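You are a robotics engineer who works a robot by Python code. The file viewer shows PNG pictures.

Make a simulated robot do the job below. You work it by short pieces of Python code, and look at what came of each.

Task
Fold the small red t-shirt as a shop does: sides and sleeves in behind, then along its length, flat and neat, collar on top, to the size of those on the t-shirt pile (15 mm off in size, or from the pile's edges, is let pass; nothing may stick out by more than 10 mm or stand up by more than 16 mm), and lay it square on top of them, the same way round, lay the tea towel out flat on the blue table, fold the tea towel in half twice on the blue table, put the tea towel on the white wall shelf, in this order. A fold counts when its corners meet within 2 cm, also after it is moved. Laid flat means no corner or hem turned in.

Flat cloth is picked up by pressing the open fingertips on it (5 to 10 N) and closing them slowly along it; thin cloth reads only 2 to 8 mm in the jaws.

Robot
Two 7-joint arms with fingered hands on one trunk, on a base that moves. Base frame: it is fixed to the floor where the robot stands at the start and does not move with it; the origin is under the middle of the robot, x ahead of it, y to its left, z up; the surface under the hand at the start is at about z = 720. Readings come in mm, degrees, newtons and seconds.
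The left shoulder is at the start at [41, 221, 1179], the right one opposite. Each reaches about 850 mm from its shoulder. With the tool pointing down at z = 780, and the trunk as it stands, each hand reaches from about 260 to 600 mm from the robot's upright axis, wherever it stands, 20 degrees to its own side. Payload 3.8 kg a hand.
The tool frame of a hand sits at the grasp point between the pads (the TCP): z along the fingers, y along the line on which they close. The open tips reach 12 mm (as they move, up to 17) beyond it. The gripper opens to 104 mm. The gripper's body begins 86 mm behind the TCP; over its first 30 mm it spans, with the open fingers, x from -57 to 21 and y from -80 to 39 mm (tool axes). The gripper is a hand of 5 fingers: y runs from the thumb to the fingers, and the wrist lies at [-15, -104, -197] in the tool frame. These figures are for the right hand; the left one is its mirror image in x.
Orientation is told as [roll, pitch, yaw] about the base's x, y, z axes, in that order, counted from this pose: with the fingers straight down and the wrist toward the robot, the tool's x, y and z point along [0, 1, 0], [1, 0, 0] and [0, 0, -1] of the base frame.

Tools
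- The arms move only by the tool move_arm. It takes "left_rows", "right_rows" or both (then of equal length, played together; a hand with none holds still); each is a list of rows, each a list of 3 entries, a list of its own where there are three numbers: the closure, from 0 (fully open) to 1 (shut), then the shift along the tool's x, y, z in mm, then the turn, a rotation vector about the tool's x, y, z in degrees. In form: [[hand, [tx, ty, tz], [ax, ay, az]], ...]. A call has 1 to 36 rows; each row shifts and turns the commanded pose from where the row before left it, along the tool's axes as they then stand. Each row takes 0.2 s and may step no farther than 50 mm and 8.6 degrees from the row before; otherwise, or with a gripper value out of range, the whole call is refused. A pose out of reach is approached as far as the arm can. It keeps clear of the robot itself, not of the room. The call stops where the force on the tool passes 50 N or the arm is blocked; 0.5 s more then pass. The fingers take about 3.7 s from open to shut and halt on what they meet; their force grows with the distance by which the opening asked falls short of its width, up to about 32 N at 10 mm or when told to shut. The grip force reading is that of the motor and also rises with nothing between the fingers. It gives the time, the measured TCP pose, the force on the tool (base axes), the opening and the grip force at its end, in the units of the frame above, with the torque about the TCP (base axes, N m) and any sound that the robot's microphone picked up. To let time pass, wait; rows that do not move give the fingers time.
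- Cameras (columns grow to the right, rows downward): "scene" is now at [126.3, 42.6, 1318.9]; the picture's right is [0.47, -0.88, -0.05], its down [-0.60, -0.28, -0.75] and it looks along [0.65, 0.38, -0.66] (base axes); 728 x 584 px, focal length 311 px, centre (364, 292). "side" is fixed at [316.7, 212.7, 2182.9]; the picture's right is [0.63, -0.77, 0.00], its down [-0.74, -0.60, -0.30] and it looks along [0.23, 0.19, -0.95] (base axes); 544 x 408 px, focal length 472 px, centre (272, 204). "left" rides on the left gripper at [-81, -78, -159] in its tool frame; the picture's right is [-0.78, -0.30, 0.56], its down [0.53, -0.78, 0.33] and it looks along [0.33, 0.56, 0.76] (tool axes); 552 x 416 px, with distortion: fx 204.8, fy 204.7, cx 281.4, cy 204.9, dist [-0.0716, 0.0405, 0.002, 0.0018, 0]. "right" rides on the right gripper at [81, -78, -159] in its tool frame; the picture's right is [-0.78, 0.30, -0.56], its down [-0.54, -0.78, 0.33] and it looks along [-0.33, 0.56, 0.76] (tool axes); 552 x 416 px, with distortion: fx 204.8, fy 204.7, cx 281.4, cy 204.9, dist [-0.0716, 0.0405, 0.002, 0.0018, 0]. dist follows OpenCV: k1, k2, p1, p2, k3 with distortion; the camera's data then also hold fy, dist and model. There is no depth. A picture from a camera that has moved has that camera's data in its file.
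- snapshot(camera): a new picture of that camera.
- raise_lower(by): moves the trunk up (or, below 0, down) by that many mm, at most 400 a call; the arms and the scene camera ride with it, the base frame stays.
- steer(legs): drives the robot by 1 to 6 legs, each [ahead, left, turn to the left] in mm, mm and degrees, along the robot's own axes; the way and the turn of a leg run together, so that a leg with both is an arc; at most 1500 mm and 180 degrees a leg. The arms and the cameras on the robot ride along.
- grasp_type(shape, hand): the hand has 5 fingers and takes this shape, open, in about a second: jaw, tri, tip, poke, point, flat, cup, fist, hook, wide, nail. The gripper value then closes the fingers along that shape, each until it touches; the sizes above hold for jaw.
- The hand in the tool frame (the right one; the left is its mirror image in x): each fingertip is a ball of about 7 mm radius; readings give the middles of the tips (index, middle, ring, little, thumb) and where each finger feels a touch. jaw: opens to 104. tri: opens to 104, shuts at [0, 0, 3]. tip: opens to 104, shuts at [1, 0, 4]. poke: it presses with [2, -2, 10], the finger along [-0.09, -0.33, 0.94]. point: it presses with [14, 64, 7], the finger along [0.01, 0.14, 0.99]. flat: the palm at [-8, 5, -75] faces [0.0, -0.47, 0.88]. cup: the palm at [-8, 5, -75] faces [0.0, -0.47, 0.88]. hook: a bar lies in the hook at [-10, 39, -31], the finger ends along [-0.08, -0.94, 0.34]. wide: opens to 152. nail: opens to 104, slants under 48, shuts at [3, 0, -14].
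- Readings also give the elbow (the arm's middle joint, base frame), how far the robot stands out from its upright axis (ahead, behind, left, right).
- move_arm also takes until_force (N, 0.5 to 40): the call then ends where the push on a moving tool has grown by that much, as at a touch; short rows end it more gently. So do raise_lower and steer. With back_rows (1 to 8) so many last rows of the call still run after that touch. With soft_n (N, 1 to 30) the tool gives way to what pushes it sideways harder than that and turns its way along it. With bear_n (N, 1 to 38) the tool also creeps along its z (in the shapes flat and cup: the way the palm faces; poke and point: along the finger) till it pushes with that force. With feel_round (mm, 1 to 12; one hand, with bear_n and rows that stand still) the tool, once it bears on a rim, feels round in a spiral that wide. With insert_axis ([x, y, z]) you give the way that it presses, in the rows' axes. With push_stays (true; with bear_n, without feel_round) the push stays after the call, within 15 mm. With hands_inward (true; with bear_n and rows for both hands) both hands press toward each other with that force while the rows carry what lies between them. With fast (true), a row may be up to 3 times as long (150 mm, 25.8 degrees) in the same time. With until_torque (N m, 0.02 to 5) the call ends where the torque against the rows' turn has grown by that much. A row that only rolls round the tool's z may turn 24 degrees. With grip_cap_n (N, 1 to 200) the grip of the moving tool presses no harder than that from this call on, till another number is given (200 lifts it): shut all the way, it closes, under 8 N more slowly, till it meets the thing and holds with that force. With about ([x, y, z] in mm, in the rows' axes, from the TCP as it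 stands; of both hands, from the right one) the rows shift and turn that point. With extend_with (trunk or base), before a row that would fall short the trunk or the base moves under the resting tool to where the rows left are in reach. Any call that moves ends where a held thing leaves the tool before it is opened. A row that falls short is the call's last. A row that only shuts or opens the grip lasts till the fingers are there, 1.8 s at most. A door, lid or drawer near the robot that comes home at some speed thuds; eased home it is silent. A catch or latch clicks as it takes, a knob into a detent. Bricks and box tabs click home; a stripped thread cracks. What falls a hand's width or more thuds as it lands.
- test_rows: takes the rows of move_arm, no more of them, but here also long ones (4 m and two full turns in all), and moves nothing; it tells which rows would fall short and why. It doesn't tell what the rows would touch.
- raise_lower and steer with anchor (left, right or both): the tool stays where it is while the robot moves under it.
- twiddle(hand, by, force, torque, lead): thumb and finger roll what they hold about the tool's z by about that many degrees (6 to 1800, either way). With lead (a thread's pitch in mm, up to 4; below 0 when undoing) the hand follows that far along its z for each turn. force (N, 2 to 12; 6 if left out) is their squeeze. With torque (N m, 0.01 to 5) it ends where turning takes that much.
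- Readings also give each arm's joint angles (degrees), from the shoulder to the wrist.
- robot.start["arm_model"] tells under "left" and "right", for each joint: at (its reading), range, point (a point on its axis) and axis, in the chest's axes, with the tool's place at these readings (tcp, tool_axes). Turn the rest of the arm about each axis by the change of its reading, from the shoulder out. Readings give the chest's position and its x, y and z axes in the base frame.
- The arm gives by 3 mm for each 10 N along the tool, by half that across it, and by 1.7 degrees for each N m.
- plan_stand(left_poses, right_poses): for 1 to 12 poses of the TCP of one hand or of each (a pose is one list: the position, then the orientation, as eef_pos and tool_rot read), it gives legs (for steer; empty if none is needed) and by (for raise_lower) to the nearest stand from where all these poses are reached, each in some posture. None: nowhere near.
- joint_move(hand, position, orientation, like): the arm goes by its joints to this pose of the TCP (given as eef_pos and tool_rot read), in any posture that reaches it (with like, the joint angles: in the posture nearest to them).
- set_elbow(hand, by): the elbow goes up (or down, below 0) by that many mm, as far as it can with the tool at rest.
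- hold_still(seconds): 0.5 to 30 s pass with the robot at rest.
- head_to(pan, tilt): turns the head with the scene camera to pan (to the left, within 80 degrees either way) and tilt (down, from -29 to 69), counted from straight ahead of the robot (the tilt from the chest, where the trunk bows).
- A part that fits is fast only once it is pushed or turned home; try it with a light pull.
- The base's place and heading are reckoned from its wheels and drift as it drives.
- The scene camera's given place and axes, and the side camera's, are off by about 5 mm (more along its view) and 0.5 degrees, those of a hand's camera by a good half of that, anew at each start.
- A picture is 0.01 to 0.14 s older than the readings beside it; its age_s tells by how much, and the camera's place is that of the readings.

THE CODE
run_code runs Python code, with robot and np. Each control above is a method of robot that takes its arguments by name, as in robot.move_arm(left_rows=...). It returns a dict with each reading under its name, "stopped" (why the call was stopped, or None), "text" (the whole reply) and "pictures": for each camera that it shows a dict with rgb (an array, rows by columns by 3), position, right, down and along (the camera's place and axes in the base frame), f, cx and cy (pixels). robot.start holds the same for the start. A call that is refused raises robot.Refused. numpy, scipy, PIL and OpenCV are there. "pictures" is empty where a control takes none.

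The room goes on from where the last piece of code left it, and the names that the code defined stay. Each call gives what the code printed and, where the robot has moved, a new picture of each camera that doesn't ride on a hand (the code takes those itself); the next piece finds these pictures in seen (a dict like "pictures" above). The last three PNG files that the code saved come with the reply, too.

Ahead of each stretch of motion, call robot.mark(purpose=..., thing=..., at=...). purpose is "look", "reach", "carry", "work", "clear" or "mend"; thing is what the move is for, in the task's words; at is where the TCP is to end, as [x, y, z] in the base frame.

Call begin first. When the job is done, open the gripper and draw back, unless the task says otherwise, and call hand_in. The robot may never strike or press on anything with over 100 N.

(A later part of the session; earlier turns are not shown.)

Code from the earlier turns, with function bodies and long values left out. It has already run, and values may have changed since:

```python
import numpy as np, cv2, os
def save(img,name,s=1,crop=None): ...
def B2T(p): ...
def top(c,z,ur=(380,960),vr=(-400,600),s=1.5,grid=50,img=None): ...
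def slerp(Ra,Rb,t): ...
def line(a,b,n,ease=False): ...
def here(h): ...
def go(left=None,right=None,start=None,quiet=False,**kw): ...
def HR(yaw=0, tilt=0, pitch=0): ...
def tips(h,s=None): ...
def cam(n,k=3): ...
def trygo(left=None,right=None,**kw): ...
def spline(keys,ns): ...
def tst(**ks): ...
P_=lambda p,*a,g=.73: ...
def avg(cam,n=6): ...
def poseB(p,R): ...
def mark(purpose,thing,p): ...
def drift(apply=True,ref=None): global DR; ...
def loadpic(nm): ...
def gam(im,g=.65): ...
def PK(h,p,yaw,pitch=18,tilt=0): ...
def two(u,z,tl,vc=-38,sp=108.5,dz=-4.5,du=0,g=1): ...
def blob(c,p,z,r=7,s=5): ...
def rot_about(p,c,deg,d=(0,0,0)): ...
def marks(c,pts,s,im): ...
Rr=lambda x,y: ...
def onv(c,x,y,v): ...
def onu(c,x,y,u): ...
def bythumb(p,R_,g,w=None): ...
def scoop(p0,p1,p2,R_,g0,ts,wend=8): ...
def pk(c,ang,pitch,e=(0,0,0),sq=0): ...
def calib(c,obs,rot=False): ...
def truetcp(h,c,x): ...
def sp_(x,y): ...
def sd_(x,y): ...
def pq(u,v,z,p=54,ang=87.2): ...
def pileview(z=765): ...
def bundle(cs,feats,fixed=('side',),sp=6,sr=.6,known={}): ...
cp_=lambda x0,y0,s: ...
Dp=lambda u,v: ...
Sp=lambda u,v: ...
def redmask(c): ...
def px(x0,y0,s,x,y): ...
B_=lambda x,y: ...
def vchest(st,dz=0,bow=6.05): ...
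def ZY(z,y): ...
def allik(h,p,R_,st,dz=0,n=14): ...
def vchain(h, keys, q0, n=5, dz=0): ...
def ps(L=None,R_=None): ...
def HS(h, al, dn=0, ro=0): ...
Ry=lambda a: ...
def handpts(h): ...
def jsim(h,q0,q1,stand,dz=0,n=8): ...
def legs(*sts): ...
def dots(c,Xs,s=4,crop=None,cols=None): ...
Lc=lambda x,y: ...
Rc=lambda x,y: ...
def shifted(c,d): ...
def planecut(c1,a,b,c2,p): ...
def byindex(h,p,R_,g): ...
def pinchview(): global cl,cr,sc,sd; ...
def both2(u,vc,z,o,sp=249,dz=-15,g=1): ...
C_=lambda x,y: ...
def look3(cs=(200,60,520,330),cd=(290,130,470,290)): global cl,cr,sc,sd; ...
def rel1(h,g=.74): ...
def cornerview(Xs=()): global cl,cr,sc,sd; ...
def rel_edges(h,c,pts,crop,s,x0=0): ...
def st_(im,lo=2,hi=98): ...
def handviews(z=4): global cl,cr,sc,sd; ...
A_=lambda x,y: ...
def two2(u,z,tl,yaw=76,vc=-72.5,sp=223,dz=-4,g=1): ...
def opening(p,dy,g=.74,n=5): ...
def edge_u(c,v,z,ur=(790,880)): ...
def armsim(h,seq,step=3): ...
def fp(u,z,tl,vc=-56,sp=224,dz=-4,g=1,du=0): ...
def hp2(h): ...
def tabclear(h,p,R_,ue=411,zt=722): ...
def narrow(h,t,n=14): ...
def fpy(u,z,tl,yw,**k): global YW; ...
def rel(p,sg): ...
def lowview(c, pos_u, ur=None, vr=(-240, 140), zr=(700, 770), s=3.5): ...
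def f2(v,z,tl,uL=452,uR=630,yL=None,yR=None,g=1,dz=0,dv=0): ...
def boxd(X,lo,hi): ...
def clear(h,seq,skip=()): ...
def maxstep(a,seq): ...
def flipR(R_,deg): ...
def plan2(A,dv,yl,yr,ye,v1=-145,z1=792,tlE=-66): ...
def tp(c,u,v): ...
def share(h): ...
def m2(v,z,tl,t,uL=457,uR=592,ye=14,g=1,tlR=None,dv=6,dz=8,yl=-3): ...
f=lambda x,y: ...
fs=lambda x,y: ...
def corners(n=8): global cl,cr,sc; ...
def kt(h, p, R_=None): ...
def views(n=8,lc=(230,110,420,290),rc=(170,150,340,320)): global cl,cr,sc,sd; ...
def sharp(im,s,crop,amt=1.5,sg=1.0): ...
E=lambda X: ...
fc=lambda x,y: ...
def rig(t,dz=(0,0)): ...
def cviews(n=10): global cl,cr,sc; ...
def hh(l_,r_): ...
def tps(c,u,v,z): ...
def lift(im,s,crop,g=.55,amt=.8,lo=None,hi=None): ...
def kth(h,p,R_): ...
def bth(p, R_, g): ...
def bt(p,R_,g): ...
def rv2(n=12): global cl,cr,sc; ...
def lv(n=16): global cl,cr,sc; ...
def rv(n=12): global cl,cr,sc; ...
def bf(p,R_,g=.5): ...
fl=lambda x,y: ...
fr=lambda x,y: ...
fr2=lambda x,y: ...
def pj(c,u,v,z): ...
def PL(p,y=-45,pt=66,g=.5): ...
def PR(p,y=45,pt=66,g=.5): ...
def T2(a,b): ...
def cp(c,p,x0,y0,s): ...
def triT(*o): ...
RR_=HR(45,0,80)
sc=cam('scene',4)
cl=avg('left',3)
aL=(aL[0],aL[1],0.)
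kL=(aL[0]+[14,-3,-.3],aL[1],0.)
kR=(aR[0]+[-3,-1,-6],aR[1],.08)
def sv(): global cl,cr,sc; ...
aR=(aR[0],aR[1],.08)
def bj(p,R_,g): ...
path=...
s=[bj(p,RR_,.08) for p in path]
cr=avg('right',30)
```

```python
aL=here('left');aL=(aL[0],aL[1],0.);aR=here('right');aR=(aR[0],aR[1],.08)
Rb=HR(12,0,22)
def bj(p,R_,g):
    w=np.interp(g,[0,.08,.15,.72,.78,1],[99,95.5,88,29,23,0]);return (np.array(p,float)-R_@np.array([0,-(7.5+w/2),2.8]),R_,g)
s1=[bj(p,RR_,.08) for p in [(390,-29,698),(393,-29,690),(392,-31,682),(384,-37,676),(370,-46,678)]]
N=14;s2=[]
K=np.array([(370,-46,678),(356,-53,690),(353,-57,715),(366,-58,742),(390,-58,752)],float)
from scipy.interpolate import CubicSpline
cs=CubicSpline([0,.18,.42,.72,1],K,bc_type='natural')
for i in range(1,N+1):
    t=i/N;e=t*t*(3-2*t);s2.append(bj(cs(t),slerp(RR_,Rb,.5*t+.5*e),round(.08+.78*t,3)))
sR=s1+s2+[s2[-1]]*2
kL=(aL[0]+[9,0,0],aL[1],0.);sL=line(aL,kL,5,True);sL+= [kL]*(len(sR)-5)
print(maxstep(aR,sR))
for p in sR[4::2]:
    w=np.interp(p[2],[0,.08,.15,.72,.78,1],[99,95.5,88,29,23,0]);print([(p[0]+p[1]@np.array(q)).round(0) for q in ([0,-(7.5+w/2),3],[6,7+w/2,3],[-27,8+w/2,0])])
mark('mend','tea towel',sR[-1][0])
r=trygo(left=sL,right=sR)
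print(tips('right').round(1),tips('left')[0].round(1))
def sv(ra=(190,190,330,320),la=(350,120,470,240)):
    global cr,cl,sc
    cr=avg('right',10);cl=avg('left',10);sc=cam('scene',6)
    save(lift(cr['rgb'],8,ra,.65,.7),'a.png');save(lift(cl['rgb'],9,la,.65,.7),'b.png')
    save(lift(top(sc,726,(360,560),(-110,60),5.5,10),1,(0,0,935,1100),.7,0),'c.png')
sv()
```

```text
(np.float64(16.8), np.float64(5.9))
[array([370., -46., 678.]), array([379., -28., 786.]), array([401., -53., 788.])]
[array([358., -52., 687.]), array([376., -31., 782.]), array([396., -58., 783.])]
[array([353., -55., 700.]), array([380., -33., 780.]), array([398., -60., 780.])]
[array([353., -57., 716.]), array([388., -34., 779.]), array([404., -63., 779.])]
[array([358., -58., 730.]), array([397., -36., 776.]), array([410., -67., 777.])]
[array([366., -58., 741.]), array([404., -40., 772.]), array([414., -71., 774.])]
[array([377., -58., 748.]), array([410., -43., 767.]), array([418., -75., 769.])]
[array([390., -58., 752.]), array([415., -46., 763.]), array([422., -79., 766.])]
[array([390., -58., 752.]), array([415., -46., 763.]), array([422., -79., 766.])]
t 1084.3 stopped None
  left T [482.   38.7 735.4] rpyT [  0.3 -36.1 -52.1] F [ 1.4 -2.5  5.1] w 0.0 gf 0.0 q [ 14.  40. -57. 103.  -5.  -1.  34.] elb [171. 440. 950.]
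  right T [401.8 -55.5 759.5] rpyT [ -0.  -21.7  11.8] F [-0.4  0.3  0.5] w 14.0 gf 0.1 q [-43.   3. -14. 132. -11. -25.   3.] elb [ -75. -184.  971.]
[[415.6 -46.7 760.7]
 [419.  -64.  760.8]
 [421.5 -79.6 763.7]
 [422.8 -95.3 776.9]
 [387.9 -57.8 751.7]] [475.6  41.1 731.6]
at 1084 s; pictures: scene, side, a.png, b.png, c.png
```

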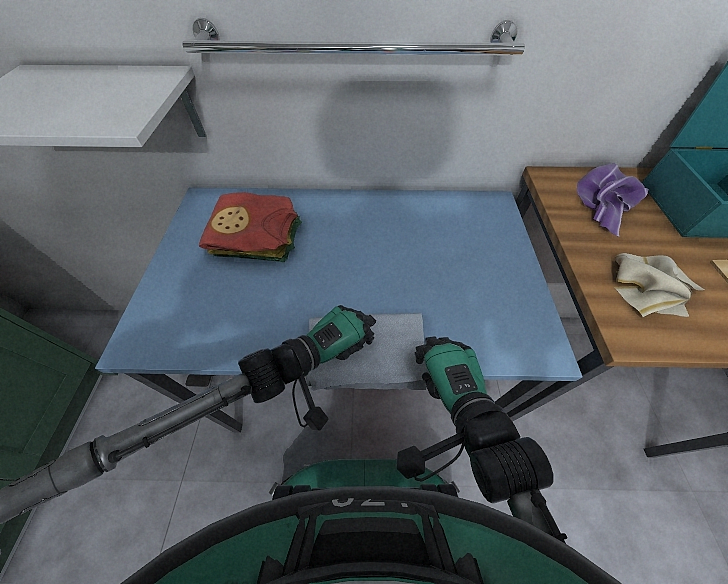

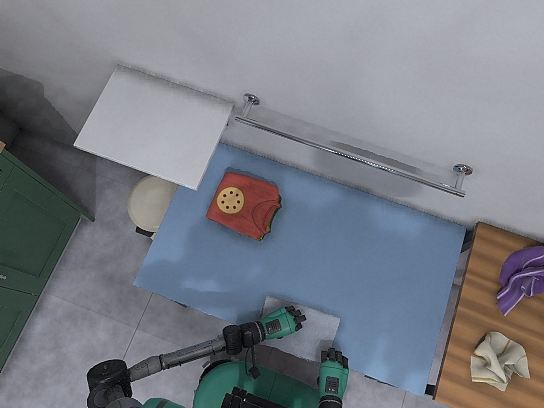

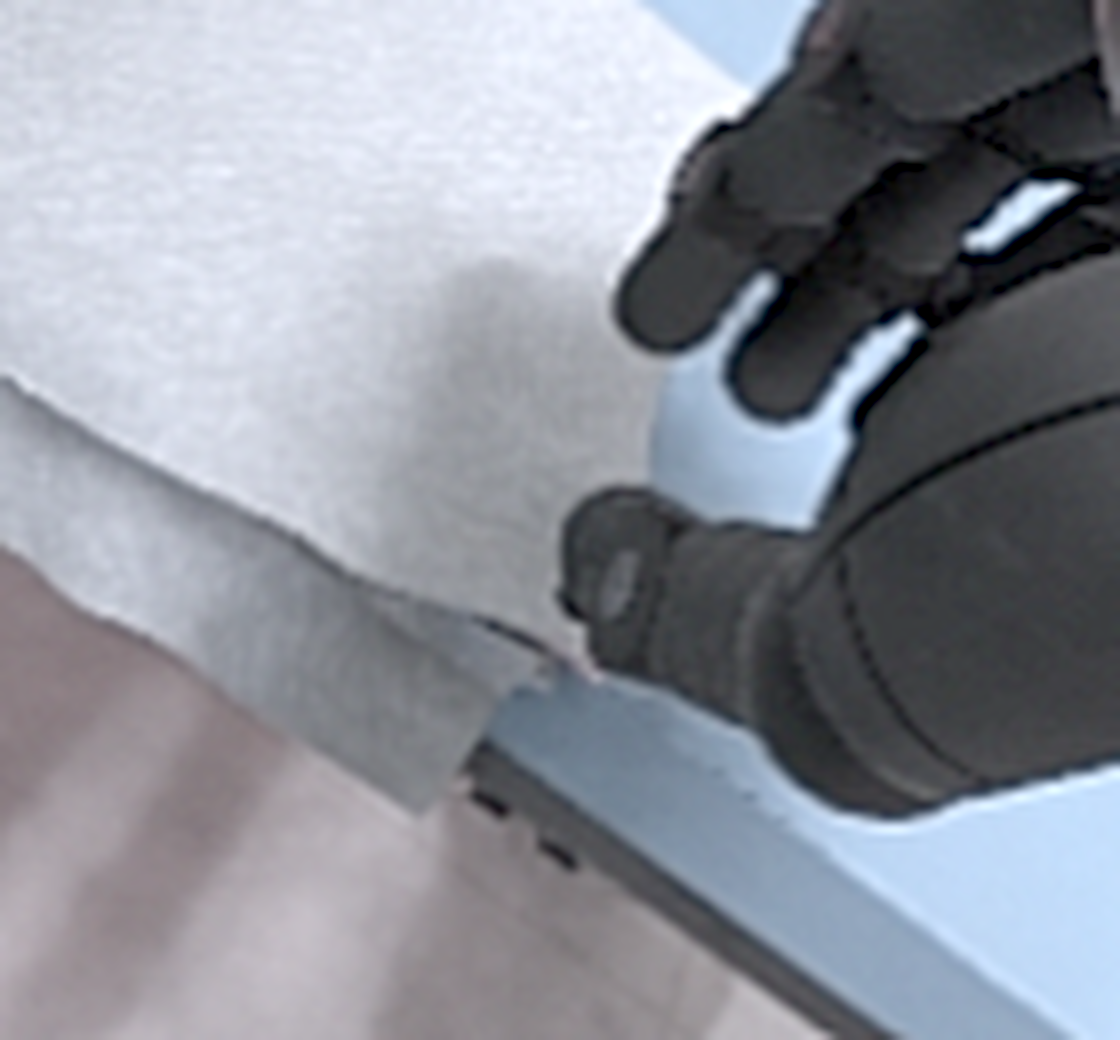

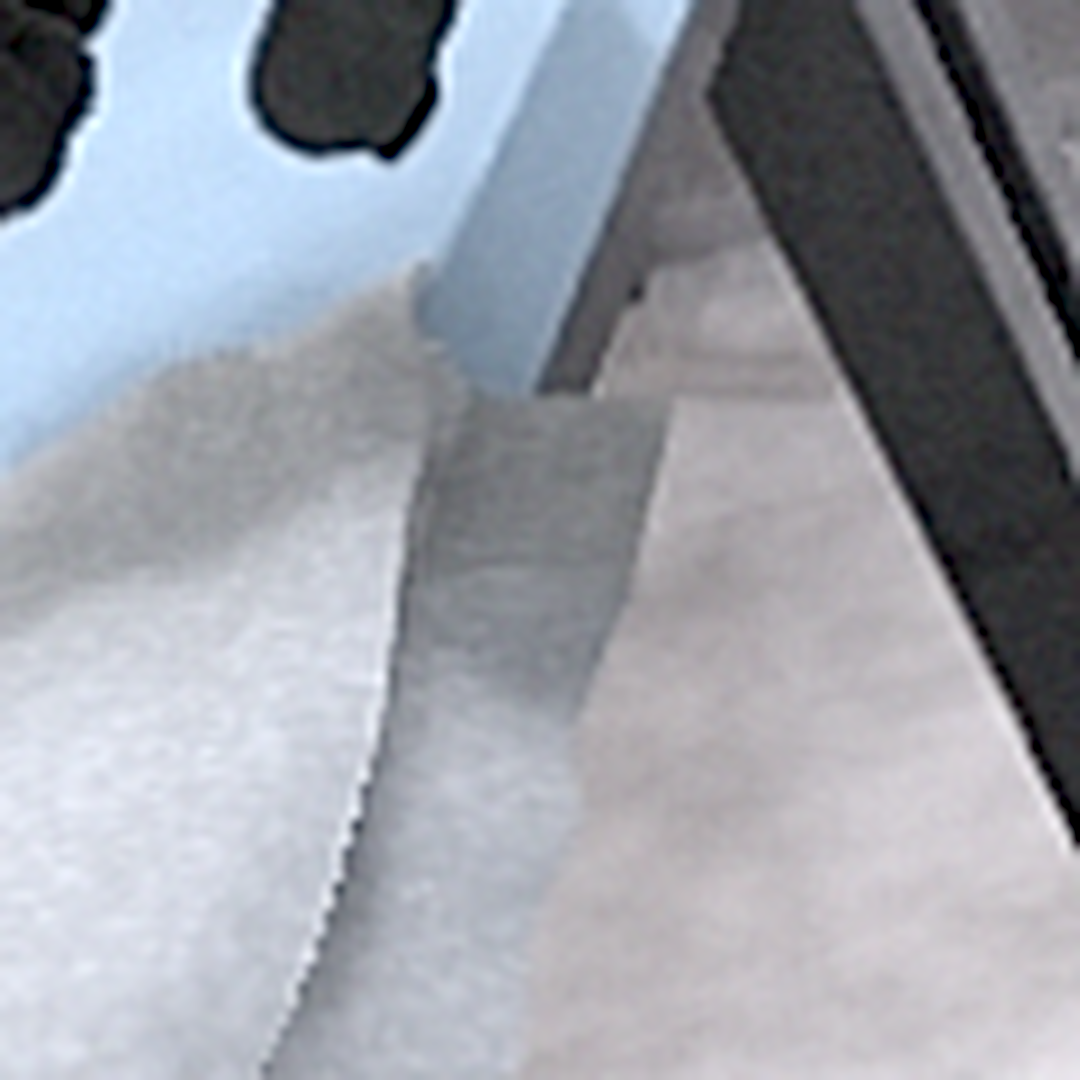

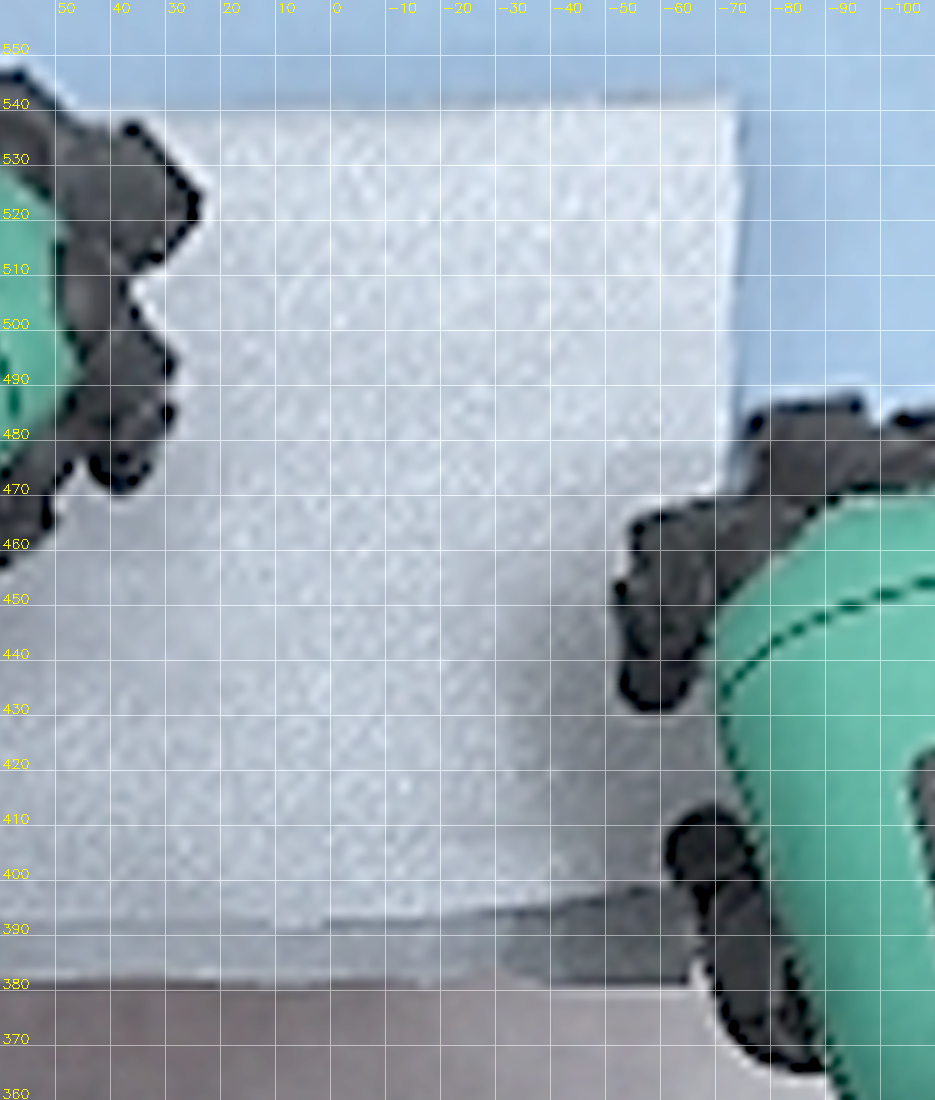

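```python
def R_(x,y): return (cr,*px(190,190,8,x,y))
def L_(x,y): return (cl,*px(350,120,9,x,y))
for nm,a_,b_ in (('L3',(420,812),(672,400)),('L4',(595,682),(425,266)),('L2',(548,688),(442,345)),('thumb',(622,550),(345,70)),('L3kink',(500,700),(480,398))):
    print(nm,triT(R_(*a_),L_(*b_)))
print(cp(cr,tips('right')[4],190,190,8),cp(cl,tips('right')[4],350,120,9))
print('edge R',[onu(cr,*R_(x,y)[1:],411).round(0) for x,y in ((800,822),(1050,1015))],[onu(cr,*R_(x,y)[1:],405).round(0) for x,y in ((800,822),(1050,1015))])
print('edge L',[onu(cl,*L_(x,y)[1:],411).round(0) for x,y in ((440,250),(560,20))],[onu(cl,*L_(x,y)[1:],418).round(0) for x,y in ((440,250),(560,20))])
```

```text
L3 (array([379.8, -61.4, 714.1]), [8.6, 8.6])
L4 (array([396.2, -68.4, 732.2]), [8.7, 8.7])
L2 (array([397.4, -66. , 724.6]), [8.7, 8.7])
thumb (array([388.2, -53.9, 759.1]), [7.7, 7.7])
L3kink (array([395.4, -62.6, 719.5]), [8.5, 8.5])
(646, 543) (493, 138)
edge R [array([ 411., -116.,  705.]), array([ 411., -168.,  704.])] [array([ 405., -112.,  712.]), array([ 405., -162.,  711.])]
edge L [array([411., -91., 729.]), array([ 411., -151.,  727.])] [array([ 418., -107.,  722.]), array([ 418., -172.,  720.])]
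at 1084 s; pictures: none, as the robot has not moved
```

```python
aL=here('left');aL=(aL[0],aL[1],0.);aR=here('right');aR=(aR[0],aR[1],.86)
tt=aR[1].T@(tips('right')[4]-aR[0])
def bt2(p,Rm): return (np.array(p,float)-Rm@tt,Rm,.86)
Rb=HR(10,0,29)
k1=bt2((390,-64,742),Rb);k2=bt2((391,-64.5,722),Rb);k3=bt2((392.5,-64.5,708),Rb)
kL=(aL[0]+[-3,0,0],aL[1],0.)
mark('mend','tea towel',k3[0])
r=trygo(left=line(aL,kL,3,True),right=line(aR,k1,3,True),quiet=True)
r=go(right=line(k1,k2,4)+line(k2,k3,4),until_force=6)
print(tips('right').round(1),tips('left')[0].round(1))
sv()
```

```text
t 1087.6 stopped None
  left T [479.8  39.4 735. ] rpyT [  0.4 -36.1 -52.2] F [ 1.1 -1.   5.3] w 0.0 gf 0.0 q [ 14.  40. -57. 103.  -5.  -1.  34.] elb [168. 441. 950.]
  right T [405.2 -63.3 718.8] rpyT [ -0.1 -29.1  10.2] F [-1.3  0.8  2.5] w 14.0 gf 0.1 q [-43.   0. -11. 120. -13.  -6.   5.] elb [ -73. -170.  969.]
[[ 419.   -54.9  721.9]
 [ 421.9  -72.3  722. ]
 [ 423.6  -88.   724.9]
 [ 422.8 -104.1  737.8]
 [ 392.4  -64.9  709.2]] [472.9  42.2 731.5]
at 1088 s; pictures: scene, side, a.png, b.png, c.png
```

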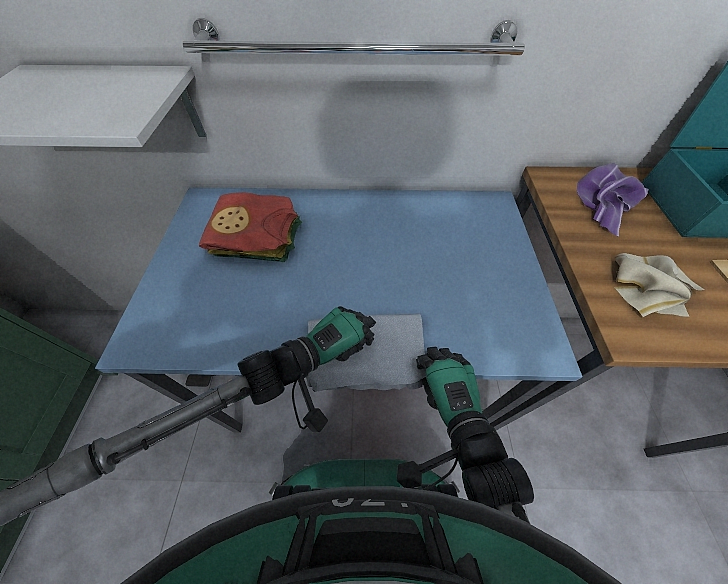

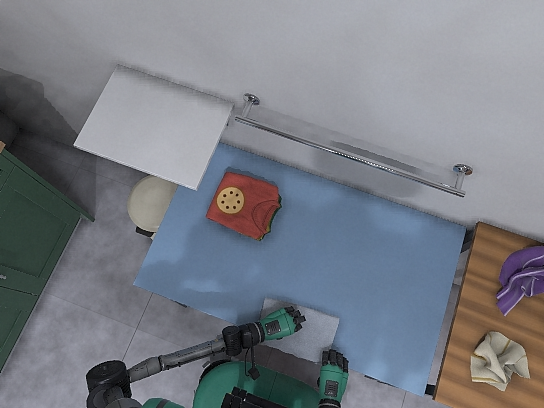

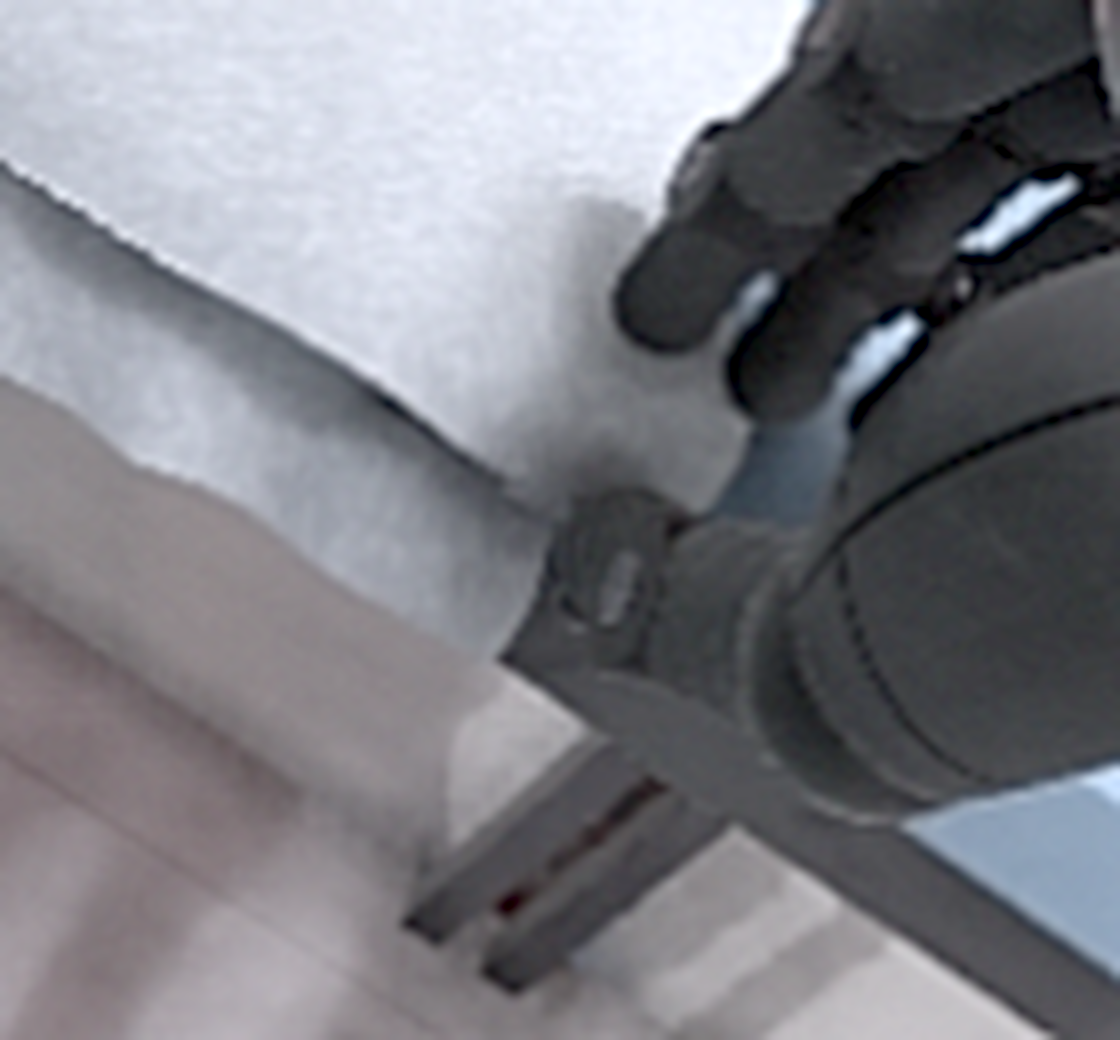

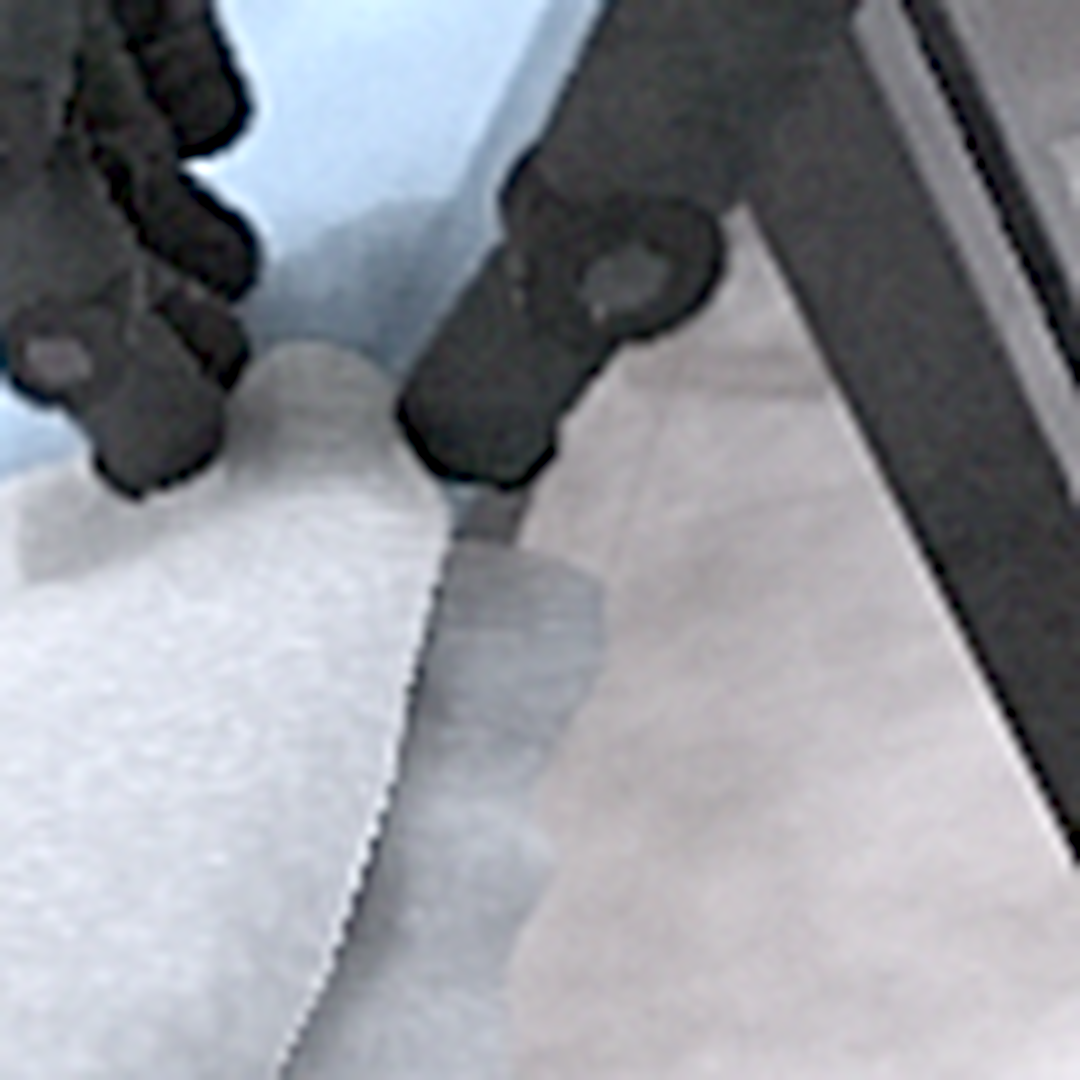

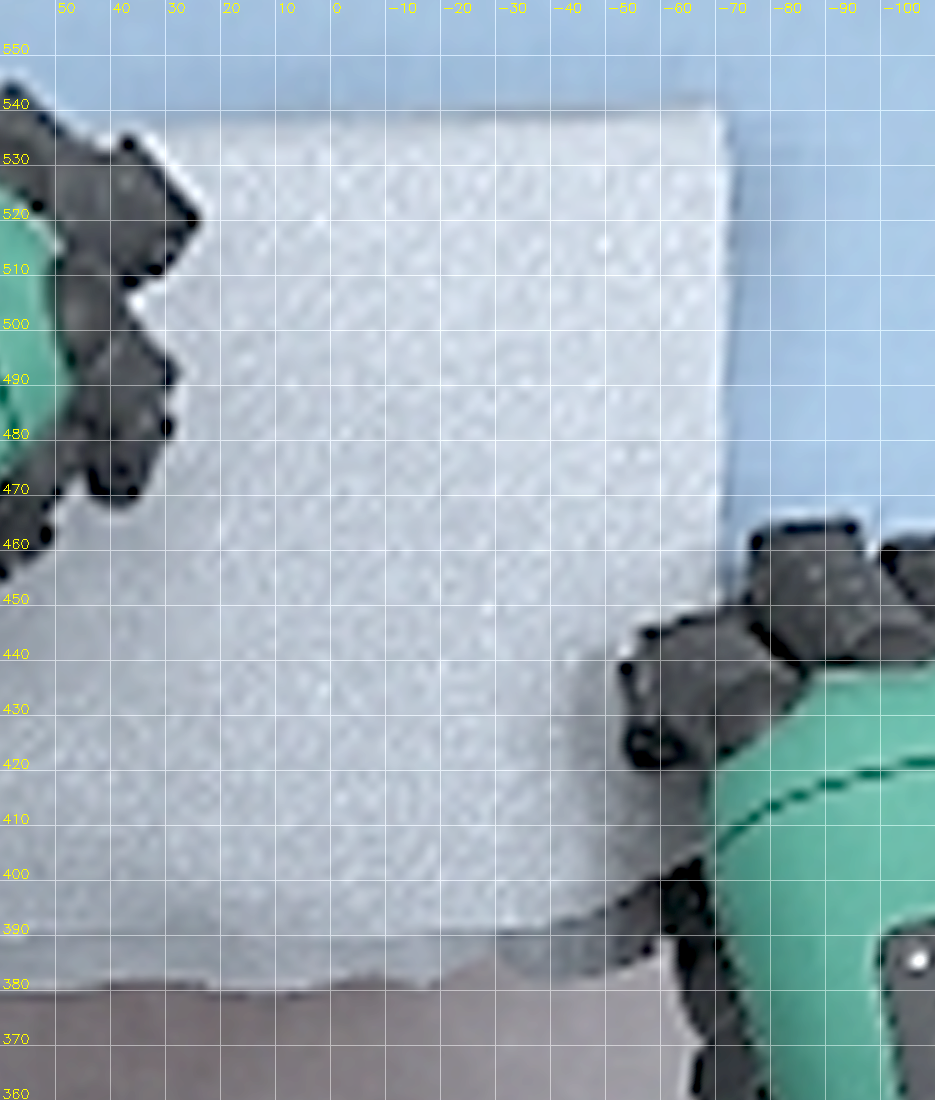

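```python
aR=here('right');aR=(aR[0],aR[1],.86)
k1=(aR[0]+[-2,0,5],aR[1],.86);k2=(aR[0]+[-9,-2,20],aR[1],.86);k3=(aR[0]+[-16,-4,40],aR[1],.86)
mark('clear','tea towel',k3[0])
r=trygo(right=[aR]*3+spline([aR,k1,k2,k3],[2,2,3]))
print(tips('right')[4].round(1),tips('left')[0].round(1))
sv()
```

```text
t 1090.0 stopped None
  left T [479.5  39.3 734.8] rpyT [  0.4 -36.  -52.2] F [ 0.7 -1.3  4.7] w 0.0 gf 0.1 q [ 14.  40. -57. 103.  -5.  -1.  34.] elb [168. 441. 950.]
  right T [390.  -67.3 757.7] rpyT [ -0.2 -29.   10.3] F [-0.6  0.8  0.3] w 12.9 gf 0.1 q [-49.   2. -12. 129. -13.  -9.   4.] elb [ -95. -177.  991.]
[378.4 -69.5 747.9] [475.5  40.5 731. ]
at 1090 s; pictures: scene, side, a.png, b.png, c.png
```

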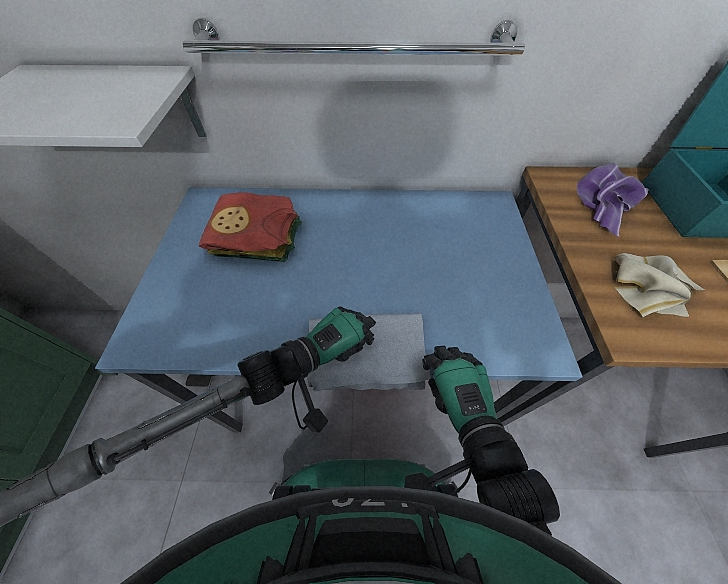

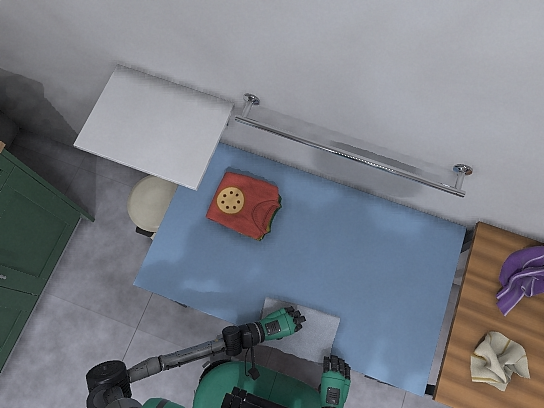

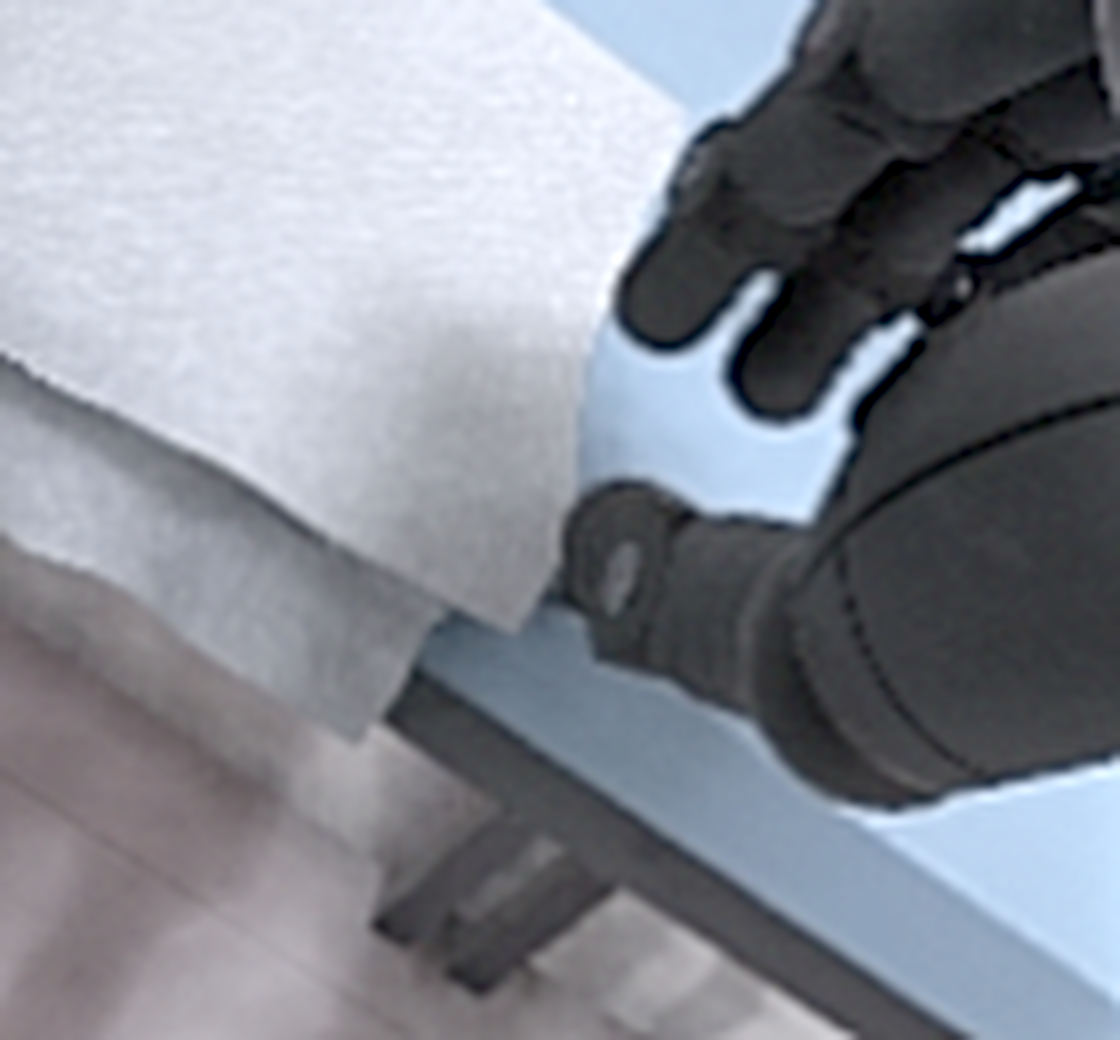

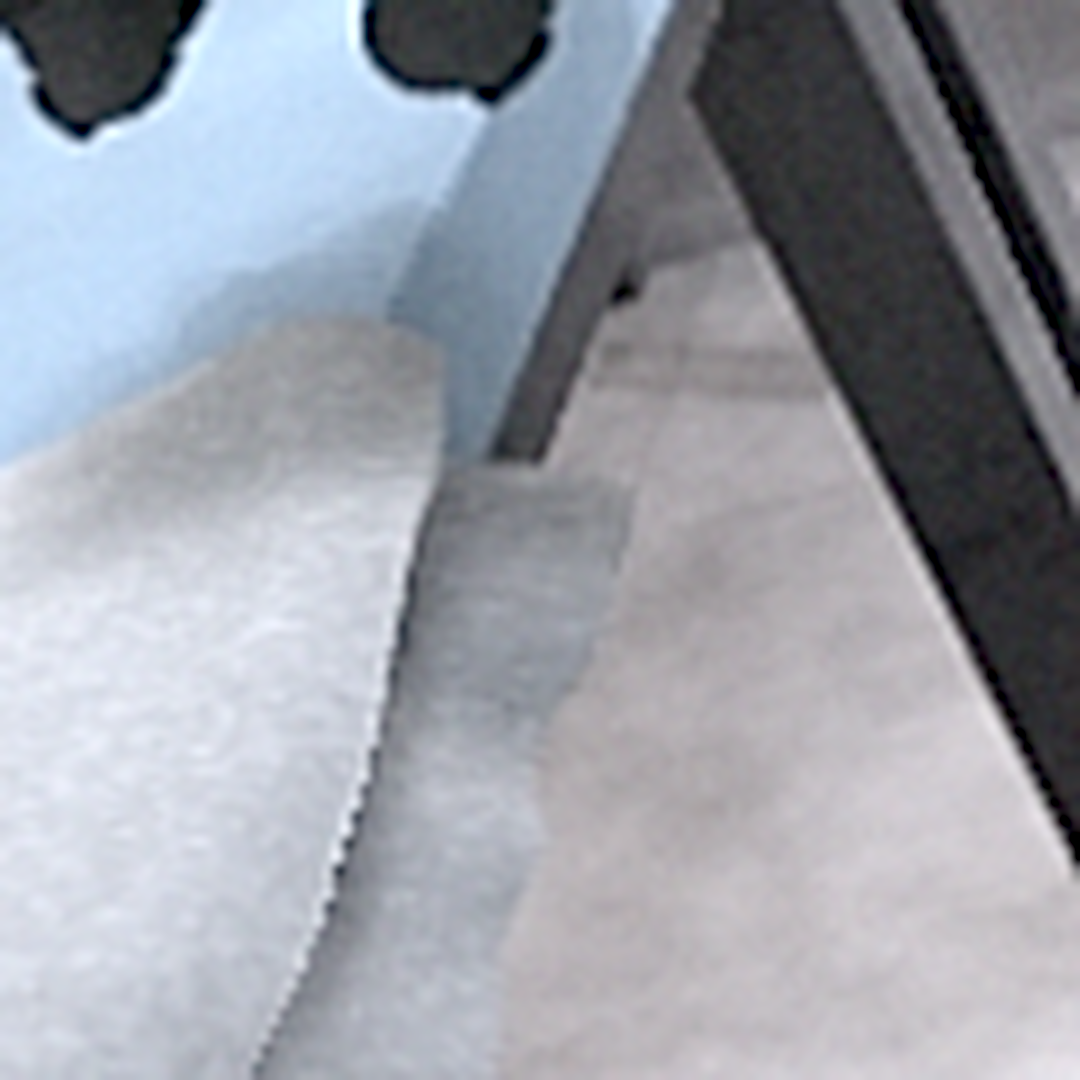

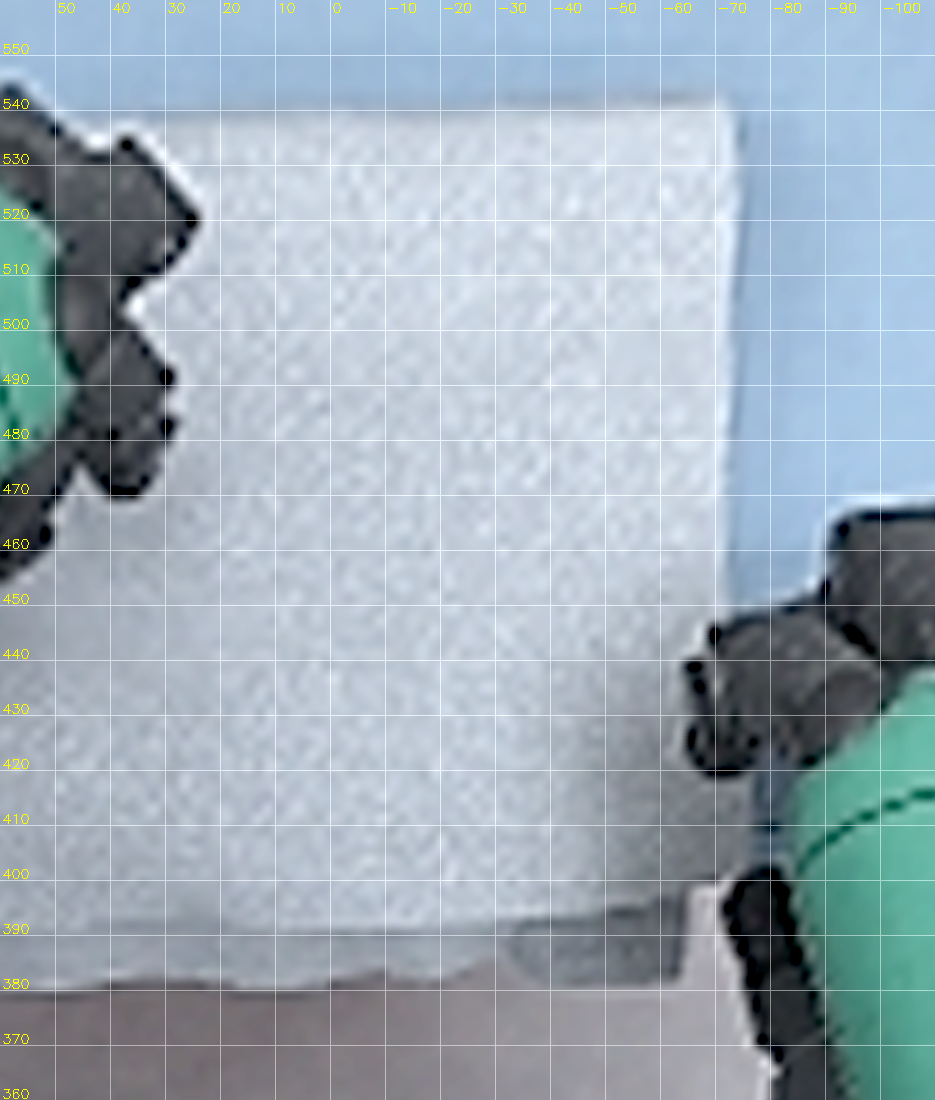

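```python
for nm,a_,b_ in (('L3',(358,742),(636,484)),('L4',(515,632),(440,350)),('L3hinge',(432,625),(455,462)),('L4hinge',(575,500),(310,316)),('thumb',(622,545),(455,15))):
    print(nm,triT(R_(*a_),L_(*b_)))
print(tips('right')[4].round(1))
```

```text
L3 (array([385.5, -63.9, 701.6]), [9.4, 9.4])
L4 (array([399.6, -72.1, 718.4]), [9.2, 9.2])
L3hinge (array([400.4, -64. , 709.8]), [8.8, 8.8])
L4hinge (array([409.5, -68.4, 730.7]), [6.6, 6.6])
thumb (array([382. , -66.9, 753. ]), [8.4, 8.4])
[378.4 -69.5 747.9]
at 1090 s; pictures: none, as the robot has not moved
```

```python
aR=here('right');aR=(aR[0],aR[1],.86)
for yaw,pt,p in ((45,78,(400,-92,628)),(45,70,(400,-92,622)),(55,78,(395,-100,628)),(35,78,(400,-85,628)),(45,78,(375,-92,635))):
    ks=[P_((352,-82,735),(10+yaw)/2,0,52,g=.86),P_((352,-90,660),yaw,0,pt-4,g=.86),P_(p,yaw,0,pt,g=.86)]
    c=ks[-1][0]+ks[-1][1]@np.array([81,-78,-159]);d=np.array([400,-60,713])-c
    print(yaw,pt,p,c.round(0),np.linalg.norm(d).round(0),np.degrees(np.arctan2(d[2],np.hypot(d[0],d[1]))).round(0),np.degrees(np.arctan2(d[2],d[0])).round(0),tst(right=ks))
```

```text
45 78 (400, -92, 628) [ 221. -156.  585.] 240.0 32.0 36.0 right hand would fall short: row 12 (row 12: the arm is stretched; short by 14.0 mm and 1.0 degrees; the last pose is in reach with the trunk moved by -100.0 mm; with extend_with the robot looks for a place from which the rows are in reach)
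45 70 (400, -92, 622) [ 218. -159.  603.] 234.0 28.0 31.0 every row is in reach
55 78 (395, -100, 628) [ 230. -194.  585.] 252.0 31.0 37.0 right hand would fall short: row 11, 12 (row 11: the arm is stretched; short by 9.0 mm and 1.0 degrees; the last pose is in reach with the trunk moved by -100.0 mm; with extend_with the robot looks for a place from which the rows are in reach)
35 78 (400, -85, 628) [ 213. -117.  585.] 234.0 33.0 34.0 right hand would fall short: row 12 (row 12: the arm is stretched; short by 5.0 mm and 0.0 degrees; the last pose is in reach with the trunk moved by -50.0 mm; with extend_with the robot looks for a place from which the rows are in reach)
45 78 (375, -92, 635) [ 196. -156.  592.] 256.0 28.0 31.0 every row is in reach
at 1090 s; pictures: scene, side
```

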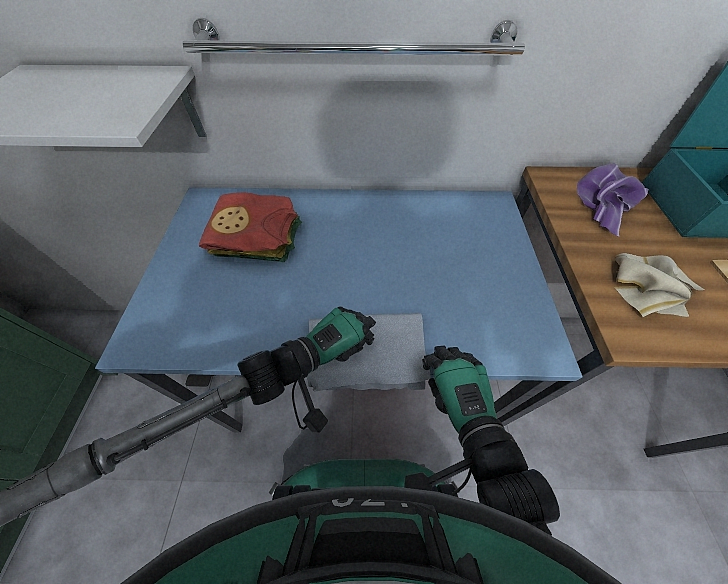

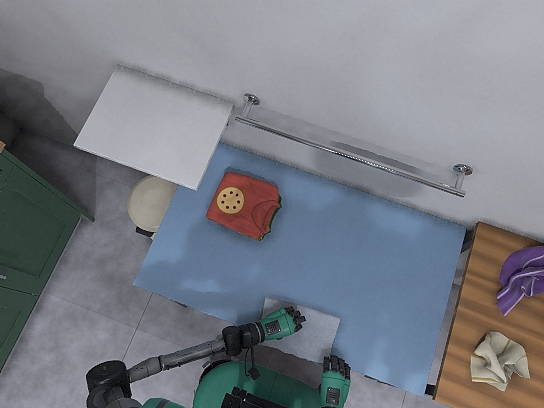

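```python
aL=here('left');aL=(aL[0],aL[1],0.);aR=here('right');aR=(aR[0],aR[1],.86)
kL=(aL[0]+[41,2,-.3],aL[1],0.)
kR=P_((412,-102,765),22,0,32,g=.6)
mark('work','tea towel',kL[0])
sR=line(aR,kR,10,True);sR=[(p[0],p[1],round(.86-.26*min(1,(i+1)/6),3)) for i,p in enumerate(sR)]
r=trygo(left=line(aL,kL,10,True),right=sR)
print(tips('right')[4].round(1),tips('left')[0].round(1))
def sv(ra=(190,180,310,300),la=(365,130,465,230),n=14):
    global cr,cl,sc,RA,LA
    cr=avg('right',n);cl=avg('left',n);sc=cam('scene',n);RA=ra;LA=la
    save(lift(cr['rgb'],10,ra,.65,.7),'a.png');save(lift(cl['rgb'],11,la,.65,.7),'b.png')
    save(lift(top(sc,724,(400,600),(-110,60),5.5,10),1,(0,0,935,1100),.7,0),'c.png')
def R_(x,y): return (cr,*px(RA[0],RA[1],10,x,y))
def L_(x,y): return (cl,*px(LA[0],LA[1],11,x,y))
sv()
```

```text
t 1092.4 stopped None
  left T [519.9  41.8 735.1] rpyT [  0.2 -36.1 -52.1] F [-0.4 -1.2  4.7] w 0.0 gf 0.0 q [ 23.  39. -61.  97.  -2.   1.  37.] elb [204. 436. 957.]
  right T [ 412.  -102.   765.1] rpyT [  0.3 -32.2  21.6] F [-0.5  0.8  0.5] w 38.6 gf 0.1 q [-43.  27.  -7. 128.   1.  -6.  12.] elb [ -48. -304.  989.]
[ 390.6 -110.2  746.2] [514.3  43.9 731.4]
at 1092 s; pictures: scene, side, a.png, b.png, c.png
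```

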